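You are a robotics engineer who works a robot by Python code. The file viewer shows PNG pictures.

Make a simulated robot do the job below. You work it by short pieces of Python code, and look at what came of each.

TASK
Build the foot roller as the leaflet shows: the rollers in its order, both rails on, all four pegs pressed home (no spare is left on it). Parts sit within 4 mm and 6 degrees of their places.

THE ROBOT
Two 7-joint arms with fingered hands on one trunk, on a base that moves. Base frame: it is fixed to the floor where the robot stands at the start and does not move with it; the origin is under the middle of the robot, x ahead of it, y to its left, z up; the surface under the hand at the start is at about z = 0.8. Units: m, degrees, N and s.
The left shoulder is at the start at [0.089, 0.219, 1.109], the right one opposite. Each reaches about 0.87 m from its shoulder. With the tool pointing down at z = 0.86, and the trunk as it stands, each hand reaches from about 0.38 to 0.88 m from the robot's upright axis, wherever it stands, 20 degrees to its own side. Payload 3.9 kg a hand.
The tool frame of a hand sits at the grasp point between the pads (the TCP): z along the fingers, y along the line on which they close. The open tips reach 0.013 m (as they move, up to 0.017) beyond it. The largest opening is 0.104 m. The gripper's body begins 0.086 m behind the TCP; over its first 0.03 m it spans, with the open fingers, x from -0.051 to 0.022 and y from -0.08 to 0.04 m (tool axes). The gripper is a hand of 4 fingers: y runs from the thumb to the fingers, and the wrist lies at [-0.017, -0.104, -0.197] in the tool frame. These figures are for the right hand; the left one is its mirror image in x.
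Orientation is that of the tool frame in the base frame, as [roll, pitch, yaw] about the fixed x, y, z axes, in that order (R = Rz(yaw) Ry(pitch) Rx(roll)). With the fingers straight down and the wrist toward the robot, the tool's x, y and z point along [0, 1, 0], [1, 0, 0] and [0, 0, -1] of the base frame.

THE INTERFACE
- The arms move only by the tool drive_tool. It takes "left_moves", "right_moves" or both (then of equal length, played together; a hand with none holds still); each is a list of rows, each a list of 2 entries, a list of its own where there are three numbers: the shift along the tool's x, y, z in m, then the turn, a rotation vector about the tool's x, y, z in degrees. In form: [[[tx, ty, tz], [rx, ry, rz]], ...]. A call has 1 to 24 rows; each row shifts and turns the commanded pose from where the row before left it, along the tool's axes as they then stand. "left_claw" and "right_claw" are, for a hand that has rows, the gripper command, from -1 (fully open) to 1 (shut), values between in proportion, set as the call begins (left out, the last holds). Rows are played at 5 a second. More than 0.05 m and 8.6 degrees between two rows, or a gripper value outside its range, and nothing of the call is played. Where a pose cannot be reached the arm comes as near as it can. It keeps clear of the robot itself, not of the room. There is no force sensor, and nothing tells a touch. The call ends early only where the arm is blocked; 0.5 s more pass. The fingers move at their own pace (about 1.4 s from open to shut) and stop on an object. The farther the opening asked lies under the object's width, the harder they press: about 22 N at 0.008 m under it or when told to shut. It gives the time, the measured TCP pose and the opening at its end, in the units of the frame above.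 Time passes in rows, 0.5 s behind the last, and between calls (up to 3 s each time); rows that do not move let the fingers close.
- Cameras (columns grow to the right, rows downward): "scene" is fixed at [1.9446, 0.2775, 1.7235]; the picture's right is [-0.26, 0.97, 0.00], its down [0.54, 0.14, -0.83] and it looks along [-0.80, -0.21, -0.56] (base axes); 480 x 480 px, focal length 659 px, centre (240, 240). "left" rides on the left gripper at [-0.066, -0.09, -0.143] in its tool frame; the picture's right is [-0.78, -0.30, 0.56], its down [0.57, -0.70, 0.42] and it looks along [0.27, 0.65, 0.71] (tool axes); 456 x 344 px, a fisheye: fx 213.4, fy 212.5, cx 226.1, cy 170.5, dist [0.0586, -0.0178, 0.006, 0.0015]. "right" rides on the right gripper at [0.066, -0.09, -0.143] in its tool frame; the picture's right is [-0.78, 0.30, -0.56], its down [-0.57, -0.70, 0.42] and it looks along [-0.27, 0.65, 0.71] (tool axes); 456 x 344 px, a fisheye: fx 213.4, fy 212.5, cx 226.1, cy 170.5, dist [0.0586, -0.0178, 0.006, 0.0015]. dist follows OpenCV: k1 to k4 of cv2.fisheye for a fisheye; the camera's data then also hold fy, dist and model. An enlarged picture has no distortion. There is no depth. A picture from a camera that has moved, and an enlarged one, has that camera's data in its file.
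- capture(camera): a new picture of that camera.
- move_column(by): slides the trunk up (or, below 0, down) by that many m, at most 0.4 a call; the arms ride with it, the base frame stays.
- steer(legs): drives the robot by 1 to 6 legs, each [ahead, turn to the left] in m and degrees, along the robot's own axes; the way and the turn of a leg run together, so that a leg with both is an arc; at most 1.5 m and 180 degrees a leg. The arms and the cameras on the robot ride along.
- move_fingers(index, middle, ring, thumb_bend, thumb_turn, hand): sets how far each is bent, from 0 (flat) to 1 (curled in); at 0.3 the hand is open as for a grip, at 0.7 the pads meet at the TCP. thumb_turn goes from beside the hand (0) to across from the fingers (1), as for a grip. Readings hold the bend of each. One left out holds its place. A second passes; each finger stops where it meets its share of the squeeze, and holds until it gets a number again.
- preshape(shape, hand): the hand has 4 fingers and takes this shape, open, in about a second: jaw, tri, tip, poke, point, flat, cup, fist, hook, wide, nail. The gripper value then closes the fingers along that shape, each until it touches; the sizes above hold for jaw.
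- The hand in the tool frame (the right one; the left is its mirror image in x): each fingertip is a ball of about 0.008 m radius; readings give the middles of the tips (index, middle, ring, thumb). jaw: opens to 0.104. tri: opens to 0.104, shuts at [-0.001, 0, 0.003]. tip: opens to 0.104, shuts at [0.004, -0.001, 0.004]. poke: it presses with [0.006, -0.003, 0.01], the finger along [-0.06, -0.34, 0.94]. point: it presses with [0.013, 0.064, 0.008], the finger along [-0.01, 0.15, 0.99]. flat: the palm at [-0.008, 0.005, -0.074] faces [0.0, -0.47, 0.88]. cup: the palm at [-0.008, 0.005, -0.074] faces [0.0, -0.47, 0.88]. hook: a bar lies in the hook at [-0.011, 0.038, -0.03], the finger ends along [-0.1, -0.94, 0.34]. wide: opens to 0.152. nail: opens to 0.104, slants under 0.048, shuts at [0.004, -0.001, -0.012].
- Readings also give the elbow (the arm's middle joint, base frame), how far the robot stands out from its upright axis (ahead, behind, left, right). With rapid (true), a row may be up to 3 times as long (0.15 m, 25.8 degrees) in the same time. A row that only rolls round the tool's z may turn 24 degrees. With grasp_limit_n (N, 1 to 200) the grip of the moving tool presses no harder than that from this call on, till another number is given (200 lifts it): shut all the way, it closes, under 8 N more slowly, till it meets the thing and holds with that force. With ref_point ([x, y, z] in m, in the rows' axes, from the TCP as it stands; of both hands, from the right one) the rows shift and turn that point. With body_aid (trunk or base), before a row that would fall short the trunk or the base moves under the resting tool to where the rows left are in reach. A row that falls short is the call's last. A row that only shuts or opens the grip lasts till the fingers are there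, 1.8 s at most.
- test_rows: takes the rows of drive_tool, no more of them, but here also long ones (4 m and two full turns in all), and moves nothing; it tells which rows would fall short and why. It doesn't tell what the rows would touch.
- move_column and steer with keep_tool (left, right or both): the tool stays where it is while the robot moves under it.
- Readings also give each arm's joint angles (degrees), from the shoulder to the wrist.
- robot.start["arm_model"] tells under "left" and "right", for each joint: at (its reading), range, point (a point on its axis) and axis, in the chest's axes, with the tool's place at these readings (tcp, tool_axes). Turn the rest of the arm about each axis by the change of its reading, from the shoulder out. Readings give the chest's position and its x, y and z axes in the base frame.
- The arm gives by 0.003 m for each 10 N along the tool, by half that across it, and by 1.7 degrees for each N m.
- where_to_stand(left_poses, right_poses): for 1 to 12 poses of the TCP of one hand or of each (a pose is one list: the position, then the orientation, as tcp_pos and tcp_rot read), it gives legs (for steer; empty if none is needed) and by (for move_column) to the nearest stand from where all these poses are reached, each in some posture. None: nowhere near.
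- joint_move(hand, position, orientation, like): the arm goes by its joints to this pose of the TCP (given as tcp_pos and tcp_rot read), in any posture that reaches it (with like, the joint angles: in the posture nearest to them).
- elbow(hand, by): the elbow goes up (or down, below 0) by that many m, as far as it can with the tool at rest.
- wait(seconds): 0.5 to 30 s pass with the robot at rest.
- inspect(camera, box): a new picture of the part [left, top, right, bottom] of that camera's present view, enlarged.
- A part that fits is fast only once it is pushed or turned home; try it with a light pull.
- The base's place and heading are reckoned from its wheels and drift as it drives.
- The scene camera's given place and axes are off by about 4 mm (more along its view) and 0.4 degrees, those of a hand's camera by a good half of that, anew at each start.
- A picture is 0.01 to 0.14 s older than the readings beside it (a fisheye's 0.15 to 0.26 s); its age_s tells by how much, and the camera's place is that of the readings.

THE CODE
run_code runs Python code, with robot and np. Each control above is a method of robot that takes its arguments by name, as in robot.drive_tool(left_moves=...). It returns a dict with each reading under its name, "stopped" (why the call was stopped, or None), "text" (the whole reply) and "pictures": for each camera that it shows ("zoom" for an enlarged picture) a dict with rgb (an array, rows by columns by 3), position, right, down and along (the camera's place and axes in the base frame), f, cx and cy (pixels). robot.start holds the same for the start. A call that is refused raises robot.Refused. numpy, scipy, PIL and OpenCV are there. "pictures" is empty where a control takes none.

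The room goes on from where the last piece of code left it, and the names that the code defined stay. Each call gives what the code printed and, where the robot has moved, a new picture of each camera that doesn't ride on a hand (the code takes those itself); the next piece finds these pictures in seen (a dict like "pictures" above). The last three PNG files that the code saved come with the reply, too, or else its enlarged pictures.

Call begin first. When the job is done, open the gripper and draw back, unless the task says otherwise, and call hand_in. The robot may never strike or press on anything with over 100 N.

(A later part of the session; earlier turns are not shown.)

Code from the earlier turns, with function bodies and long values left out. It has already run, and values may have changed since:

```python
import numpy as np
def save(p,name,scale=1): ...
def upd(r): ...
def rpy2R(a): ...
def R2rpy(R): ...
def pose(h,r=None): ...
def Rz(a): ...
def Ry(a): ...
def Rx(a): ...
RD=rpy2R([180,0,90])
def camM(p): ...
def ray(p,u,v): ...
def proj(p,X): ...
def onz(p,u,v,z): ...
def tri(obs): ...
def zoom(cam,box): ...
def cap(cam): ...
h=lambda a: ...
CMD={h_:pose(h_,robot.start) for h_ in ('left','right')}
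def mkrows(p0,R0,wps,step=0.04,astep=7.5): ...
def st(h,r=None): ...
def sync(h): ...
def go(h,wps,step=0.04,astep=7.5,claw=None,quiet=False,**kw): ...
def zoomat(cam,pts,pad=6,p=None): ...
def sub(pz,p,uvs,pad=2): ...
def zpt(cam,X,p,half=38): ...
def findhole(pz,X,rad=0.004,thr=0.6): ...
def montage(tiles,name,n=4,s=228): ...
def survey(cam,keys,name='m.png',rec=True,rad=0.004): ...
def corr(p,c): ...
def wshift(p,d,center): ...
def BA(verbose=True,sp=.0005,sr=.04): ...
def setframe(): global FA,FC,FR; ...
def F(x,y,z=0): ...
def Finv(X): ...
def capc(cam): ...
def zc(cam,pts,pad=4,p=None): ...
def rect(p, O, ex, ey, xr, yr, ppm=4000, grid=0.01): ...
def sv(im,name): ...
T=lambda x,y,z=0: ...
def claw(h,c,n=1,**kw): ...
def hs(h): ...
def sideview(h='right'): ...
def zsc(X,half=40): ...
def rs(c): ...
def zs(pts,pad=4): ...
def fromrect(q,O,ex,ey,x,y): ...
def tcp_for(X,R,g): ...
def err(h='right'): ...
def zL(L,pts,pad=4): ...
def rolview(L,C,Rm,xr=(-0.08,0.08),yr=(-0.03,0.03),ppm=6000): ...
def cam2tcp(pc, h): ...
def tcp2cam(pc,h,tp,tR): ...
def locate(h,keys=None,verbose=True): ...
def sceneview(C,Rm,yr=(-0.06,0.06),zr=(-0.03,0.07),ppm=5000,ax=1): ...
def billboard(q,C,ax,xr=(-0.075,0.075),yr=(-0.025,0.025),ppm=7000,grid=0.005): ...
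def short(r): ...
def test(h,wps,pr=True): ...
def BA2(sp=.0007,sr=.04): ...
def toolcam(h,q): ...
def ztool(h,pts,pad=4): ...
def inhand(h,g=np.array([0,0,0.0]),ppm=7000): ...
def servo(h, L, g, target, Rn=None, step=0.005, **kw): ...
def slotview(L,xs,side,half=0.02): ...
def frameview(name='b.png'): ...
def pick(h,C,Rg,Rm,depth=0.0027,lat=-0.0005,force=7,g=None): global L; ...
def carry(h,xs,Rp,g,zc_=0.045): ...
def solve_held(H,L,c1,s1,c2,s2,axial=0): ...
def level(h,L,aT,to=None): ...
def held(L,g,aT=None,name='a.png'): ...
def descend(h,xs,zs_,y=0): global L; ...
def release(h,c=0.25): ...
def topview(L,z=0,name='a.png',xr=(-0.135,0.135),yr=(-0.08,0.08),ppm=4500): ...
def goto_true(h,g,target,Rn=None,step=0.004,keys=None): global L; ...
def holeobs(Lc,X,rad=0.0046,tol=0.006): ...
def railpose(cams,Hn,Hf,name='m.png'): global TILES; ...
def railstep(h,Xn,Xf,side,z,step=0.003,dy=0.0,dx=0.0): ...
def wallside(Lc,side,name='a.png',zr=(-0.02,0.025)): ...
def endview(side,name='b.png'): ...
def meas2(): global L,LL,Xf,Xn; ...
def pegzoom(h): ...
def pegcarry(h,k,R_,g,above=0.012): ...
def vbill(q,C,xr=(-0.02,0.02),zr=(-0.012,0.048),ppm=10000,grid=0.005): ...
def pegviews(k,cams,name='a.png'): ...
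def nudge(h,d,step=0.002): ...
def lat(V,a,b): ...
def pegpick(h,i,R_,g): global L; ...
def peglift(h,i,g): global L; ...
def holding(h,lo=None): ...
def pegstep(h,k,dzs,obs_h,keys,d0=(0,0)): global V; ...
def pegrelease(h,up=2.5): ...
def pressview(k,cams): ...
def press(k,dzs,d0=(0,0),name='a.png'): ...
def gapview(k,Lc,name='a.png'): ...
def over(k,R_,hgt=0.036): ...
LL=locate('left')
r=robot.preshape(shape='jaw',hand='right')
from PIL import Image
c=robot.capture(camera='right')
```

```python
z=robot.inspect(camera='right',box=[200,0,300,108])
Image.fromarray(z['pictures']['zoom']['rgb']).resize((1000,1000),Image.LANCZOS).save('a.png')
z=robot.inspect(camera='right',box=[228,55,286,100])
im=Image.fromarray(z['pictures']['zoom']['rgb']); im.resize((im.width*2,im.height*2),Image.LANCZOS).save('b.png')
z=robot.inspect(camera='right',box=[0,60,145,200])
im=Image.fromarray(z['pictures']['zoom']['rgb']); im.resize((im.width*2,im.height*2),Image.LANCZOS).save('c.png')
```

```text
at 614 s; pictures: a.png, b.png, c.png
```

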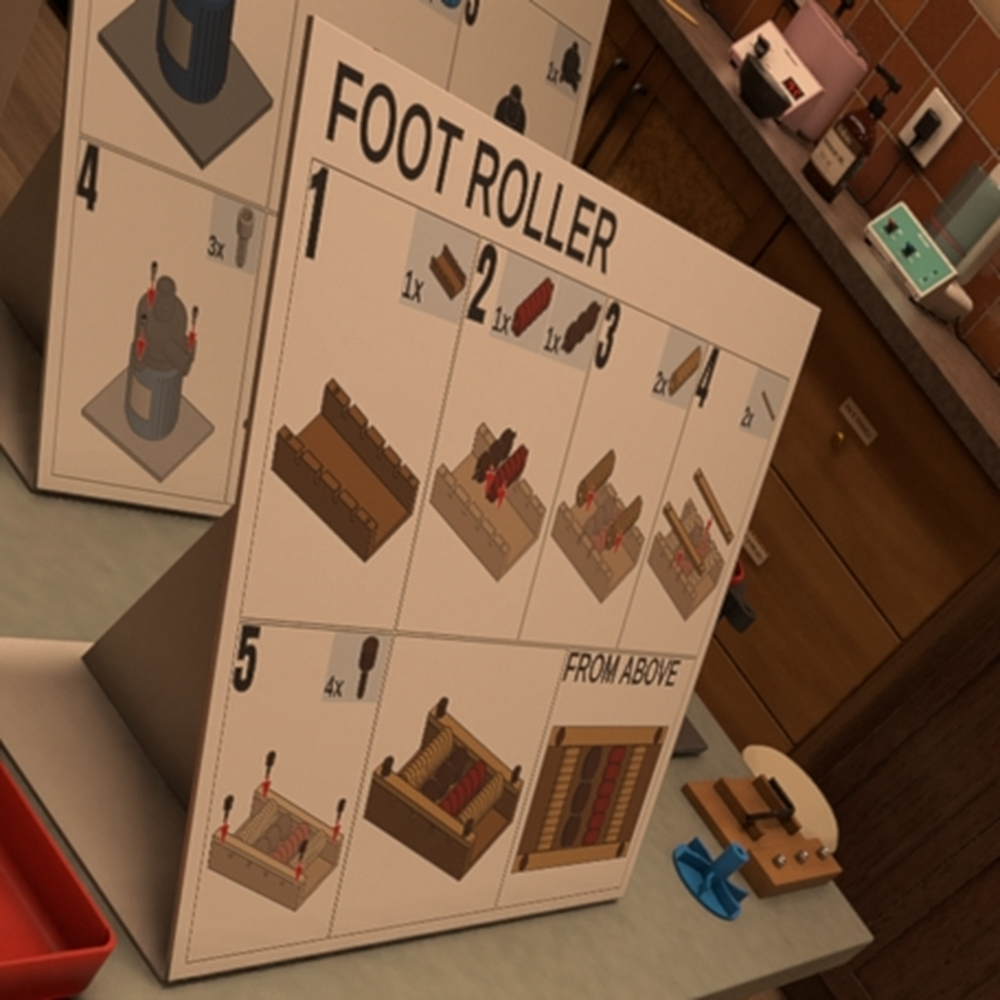

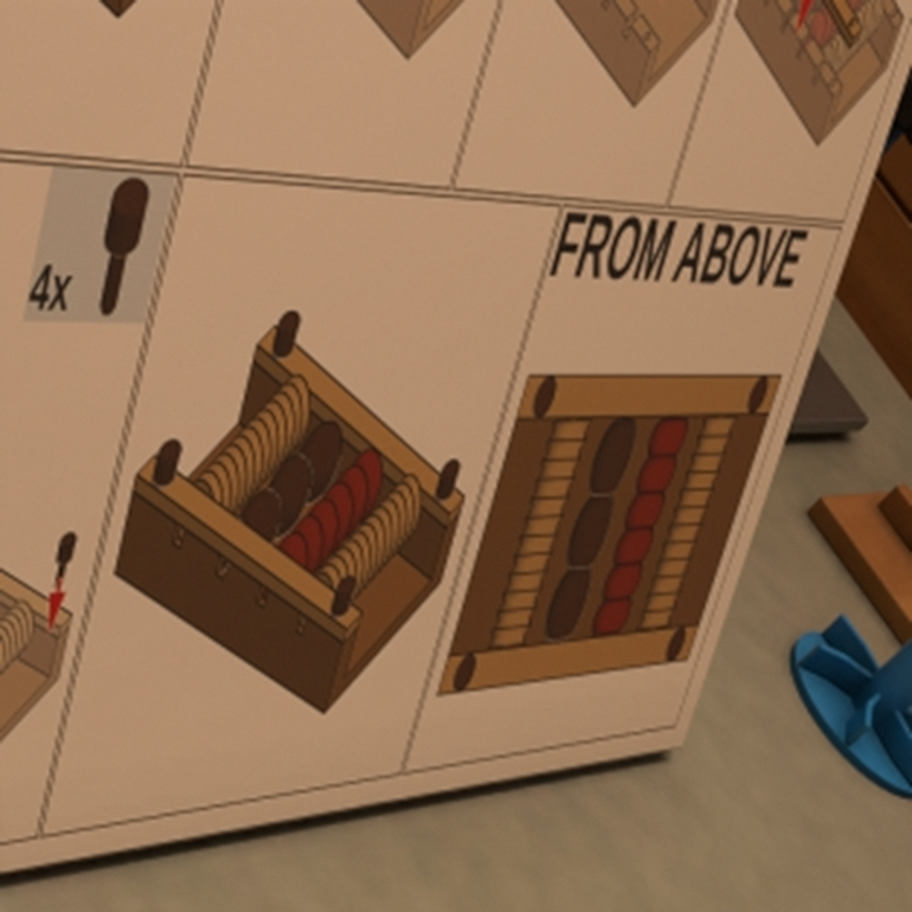

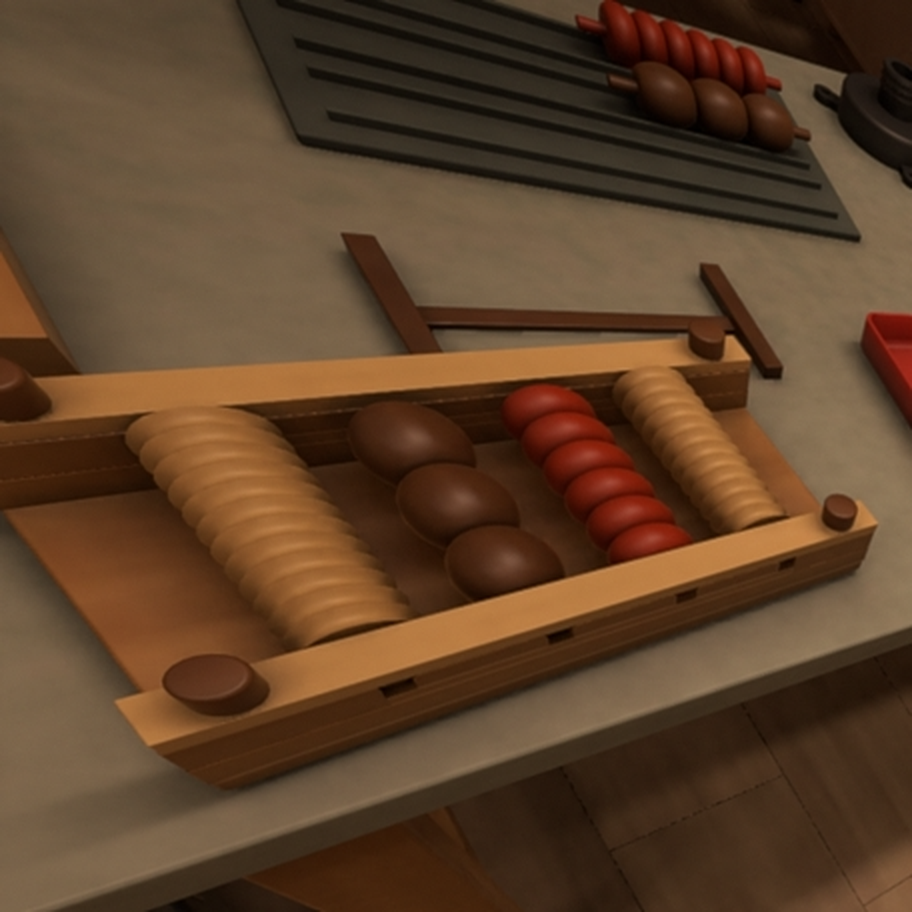

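```python
r=robot.preshape(shape='jaw',hand='left'); upd(r)
print(test('left',[([0.55,0.30,1.03],Rz(-50)@RD)]) if False else '')
go('left',[([0.60,0.15,1.04],Rz(-75)@RD),([0.55,0.30,1.03],Rz(-50)@RD)],step=0.02,astep=5)
r=robot.wait(seconds=3); upd(r)
print({k:r[k] for k in r if 'gap' in k or 'open' in k or 'tcp_pos' in k})
sv(np.hstack([pressview(k,['scene']) for k in ('L_f','R_f','L_n','R_n')]),'a.png')
frameview('b.png')
z=robot.inspect(camera='scene',box=[110,140,350,380])
im=Image.fromarray(z['pictures']['zoom']['rgb']); im.resize((im.width*2,im.height*2),Image.LANCZOS).save('c.png')
```

```text
left t 618.7 pos [0.5512, 0.3015, 1.0287] rot [179.9, 0.2, 39.6] gap 0.0939 | J [34.5, 71.9, -3.8, 108.3, 96.8, -86.1, -14.1] elb [0.2047, 0.4827, 1.0574] stop: None
   err mm [ 1.2  1.5 -1.3] deg [-0.2049  0.0896 -0.3998]
{'left_tcp_pos': [0.5524, 0.3005, 1.0289], 'left_finger_gap': 0.0939, 'right_tcp_pos': [0.524, -0.5217, 1.0295], 'right_finger_gap': 0.103}
at 624 s; pictures: scene, a.png, b.png, c.png
```

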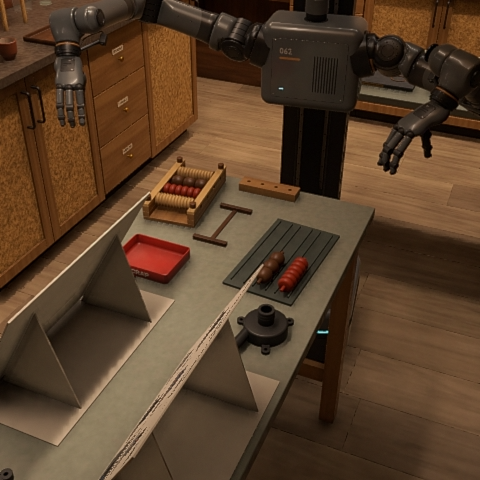

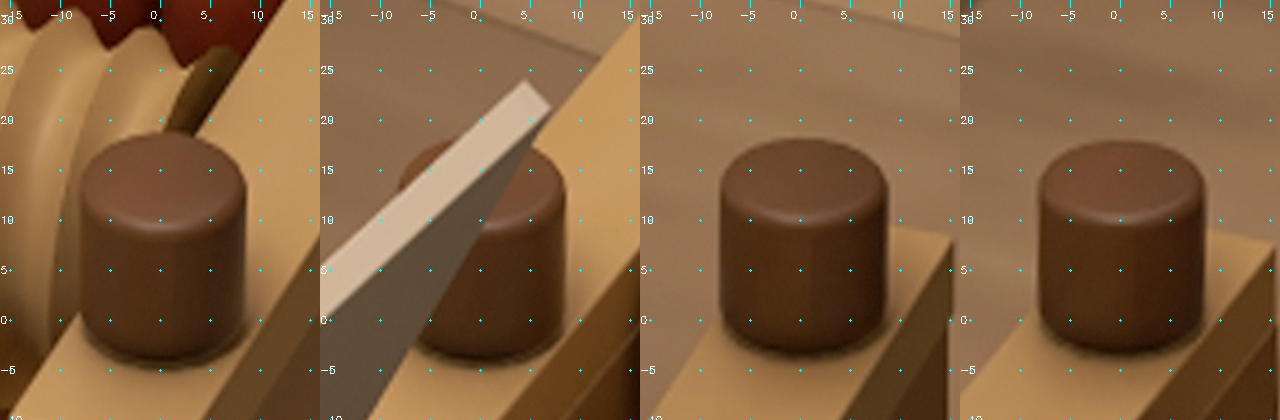

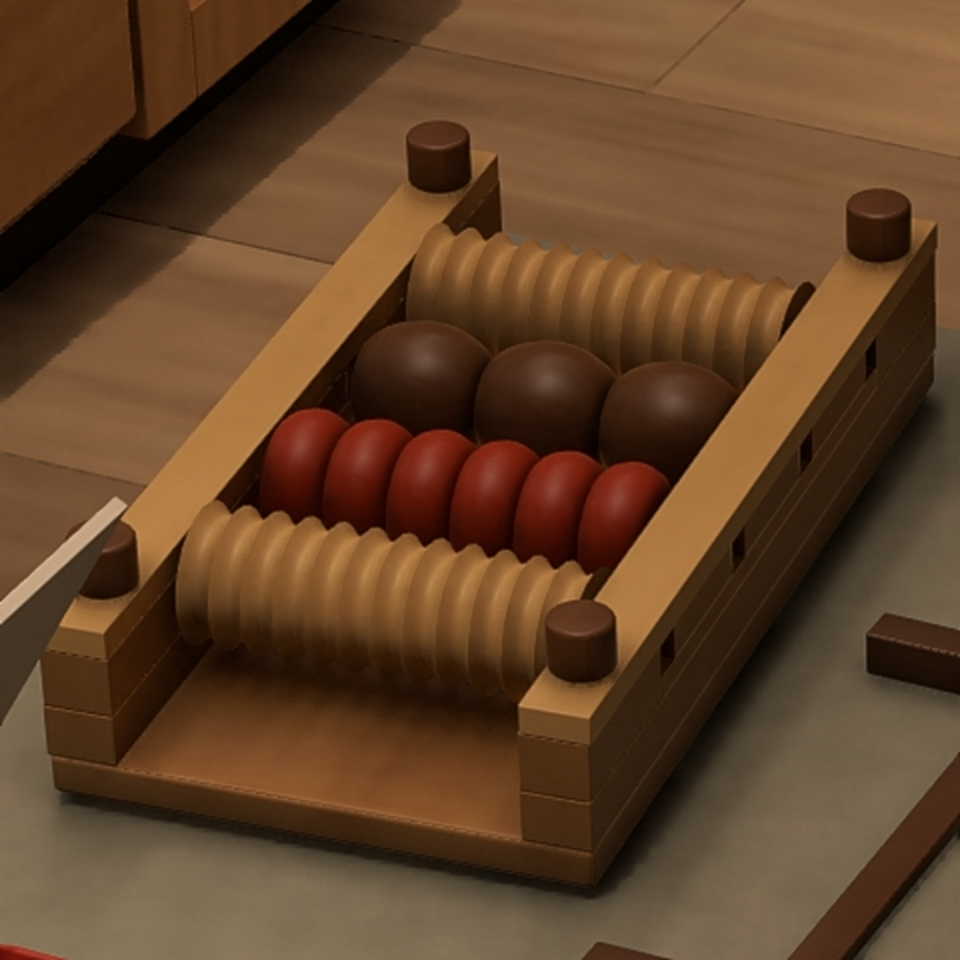

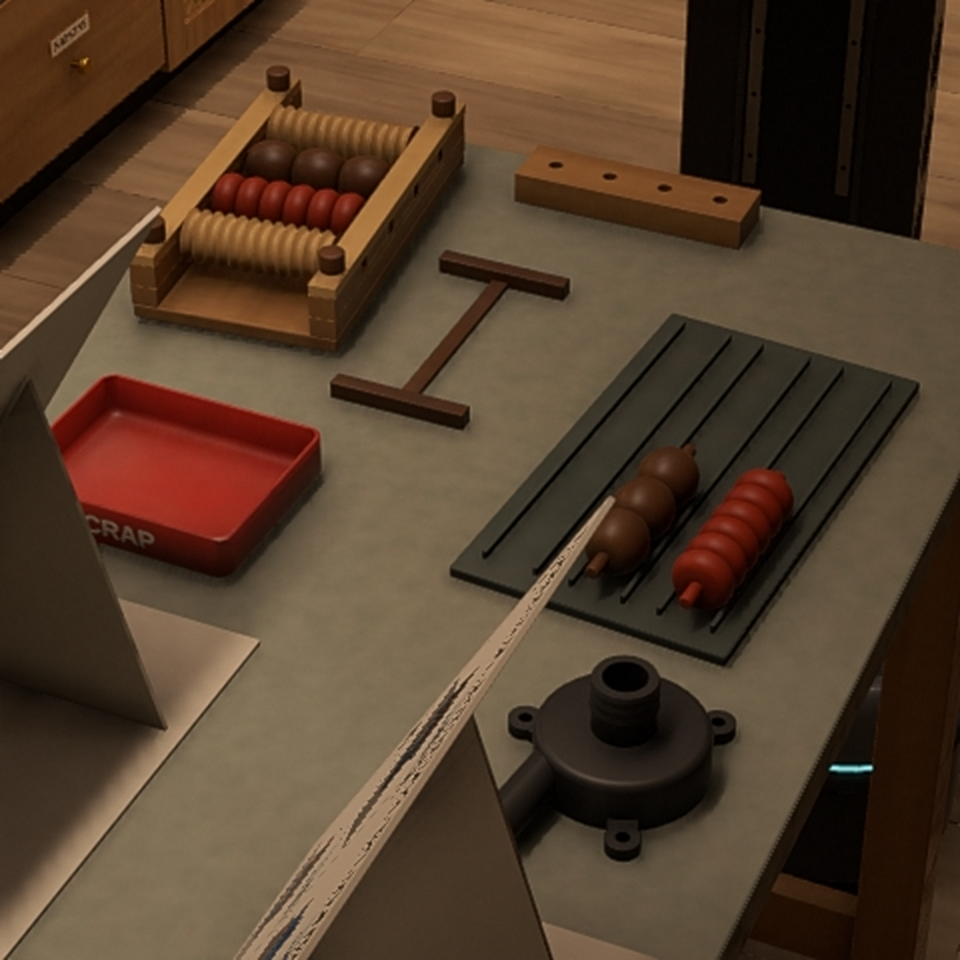

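Request:
hand_in()

```text
Handed in.
```

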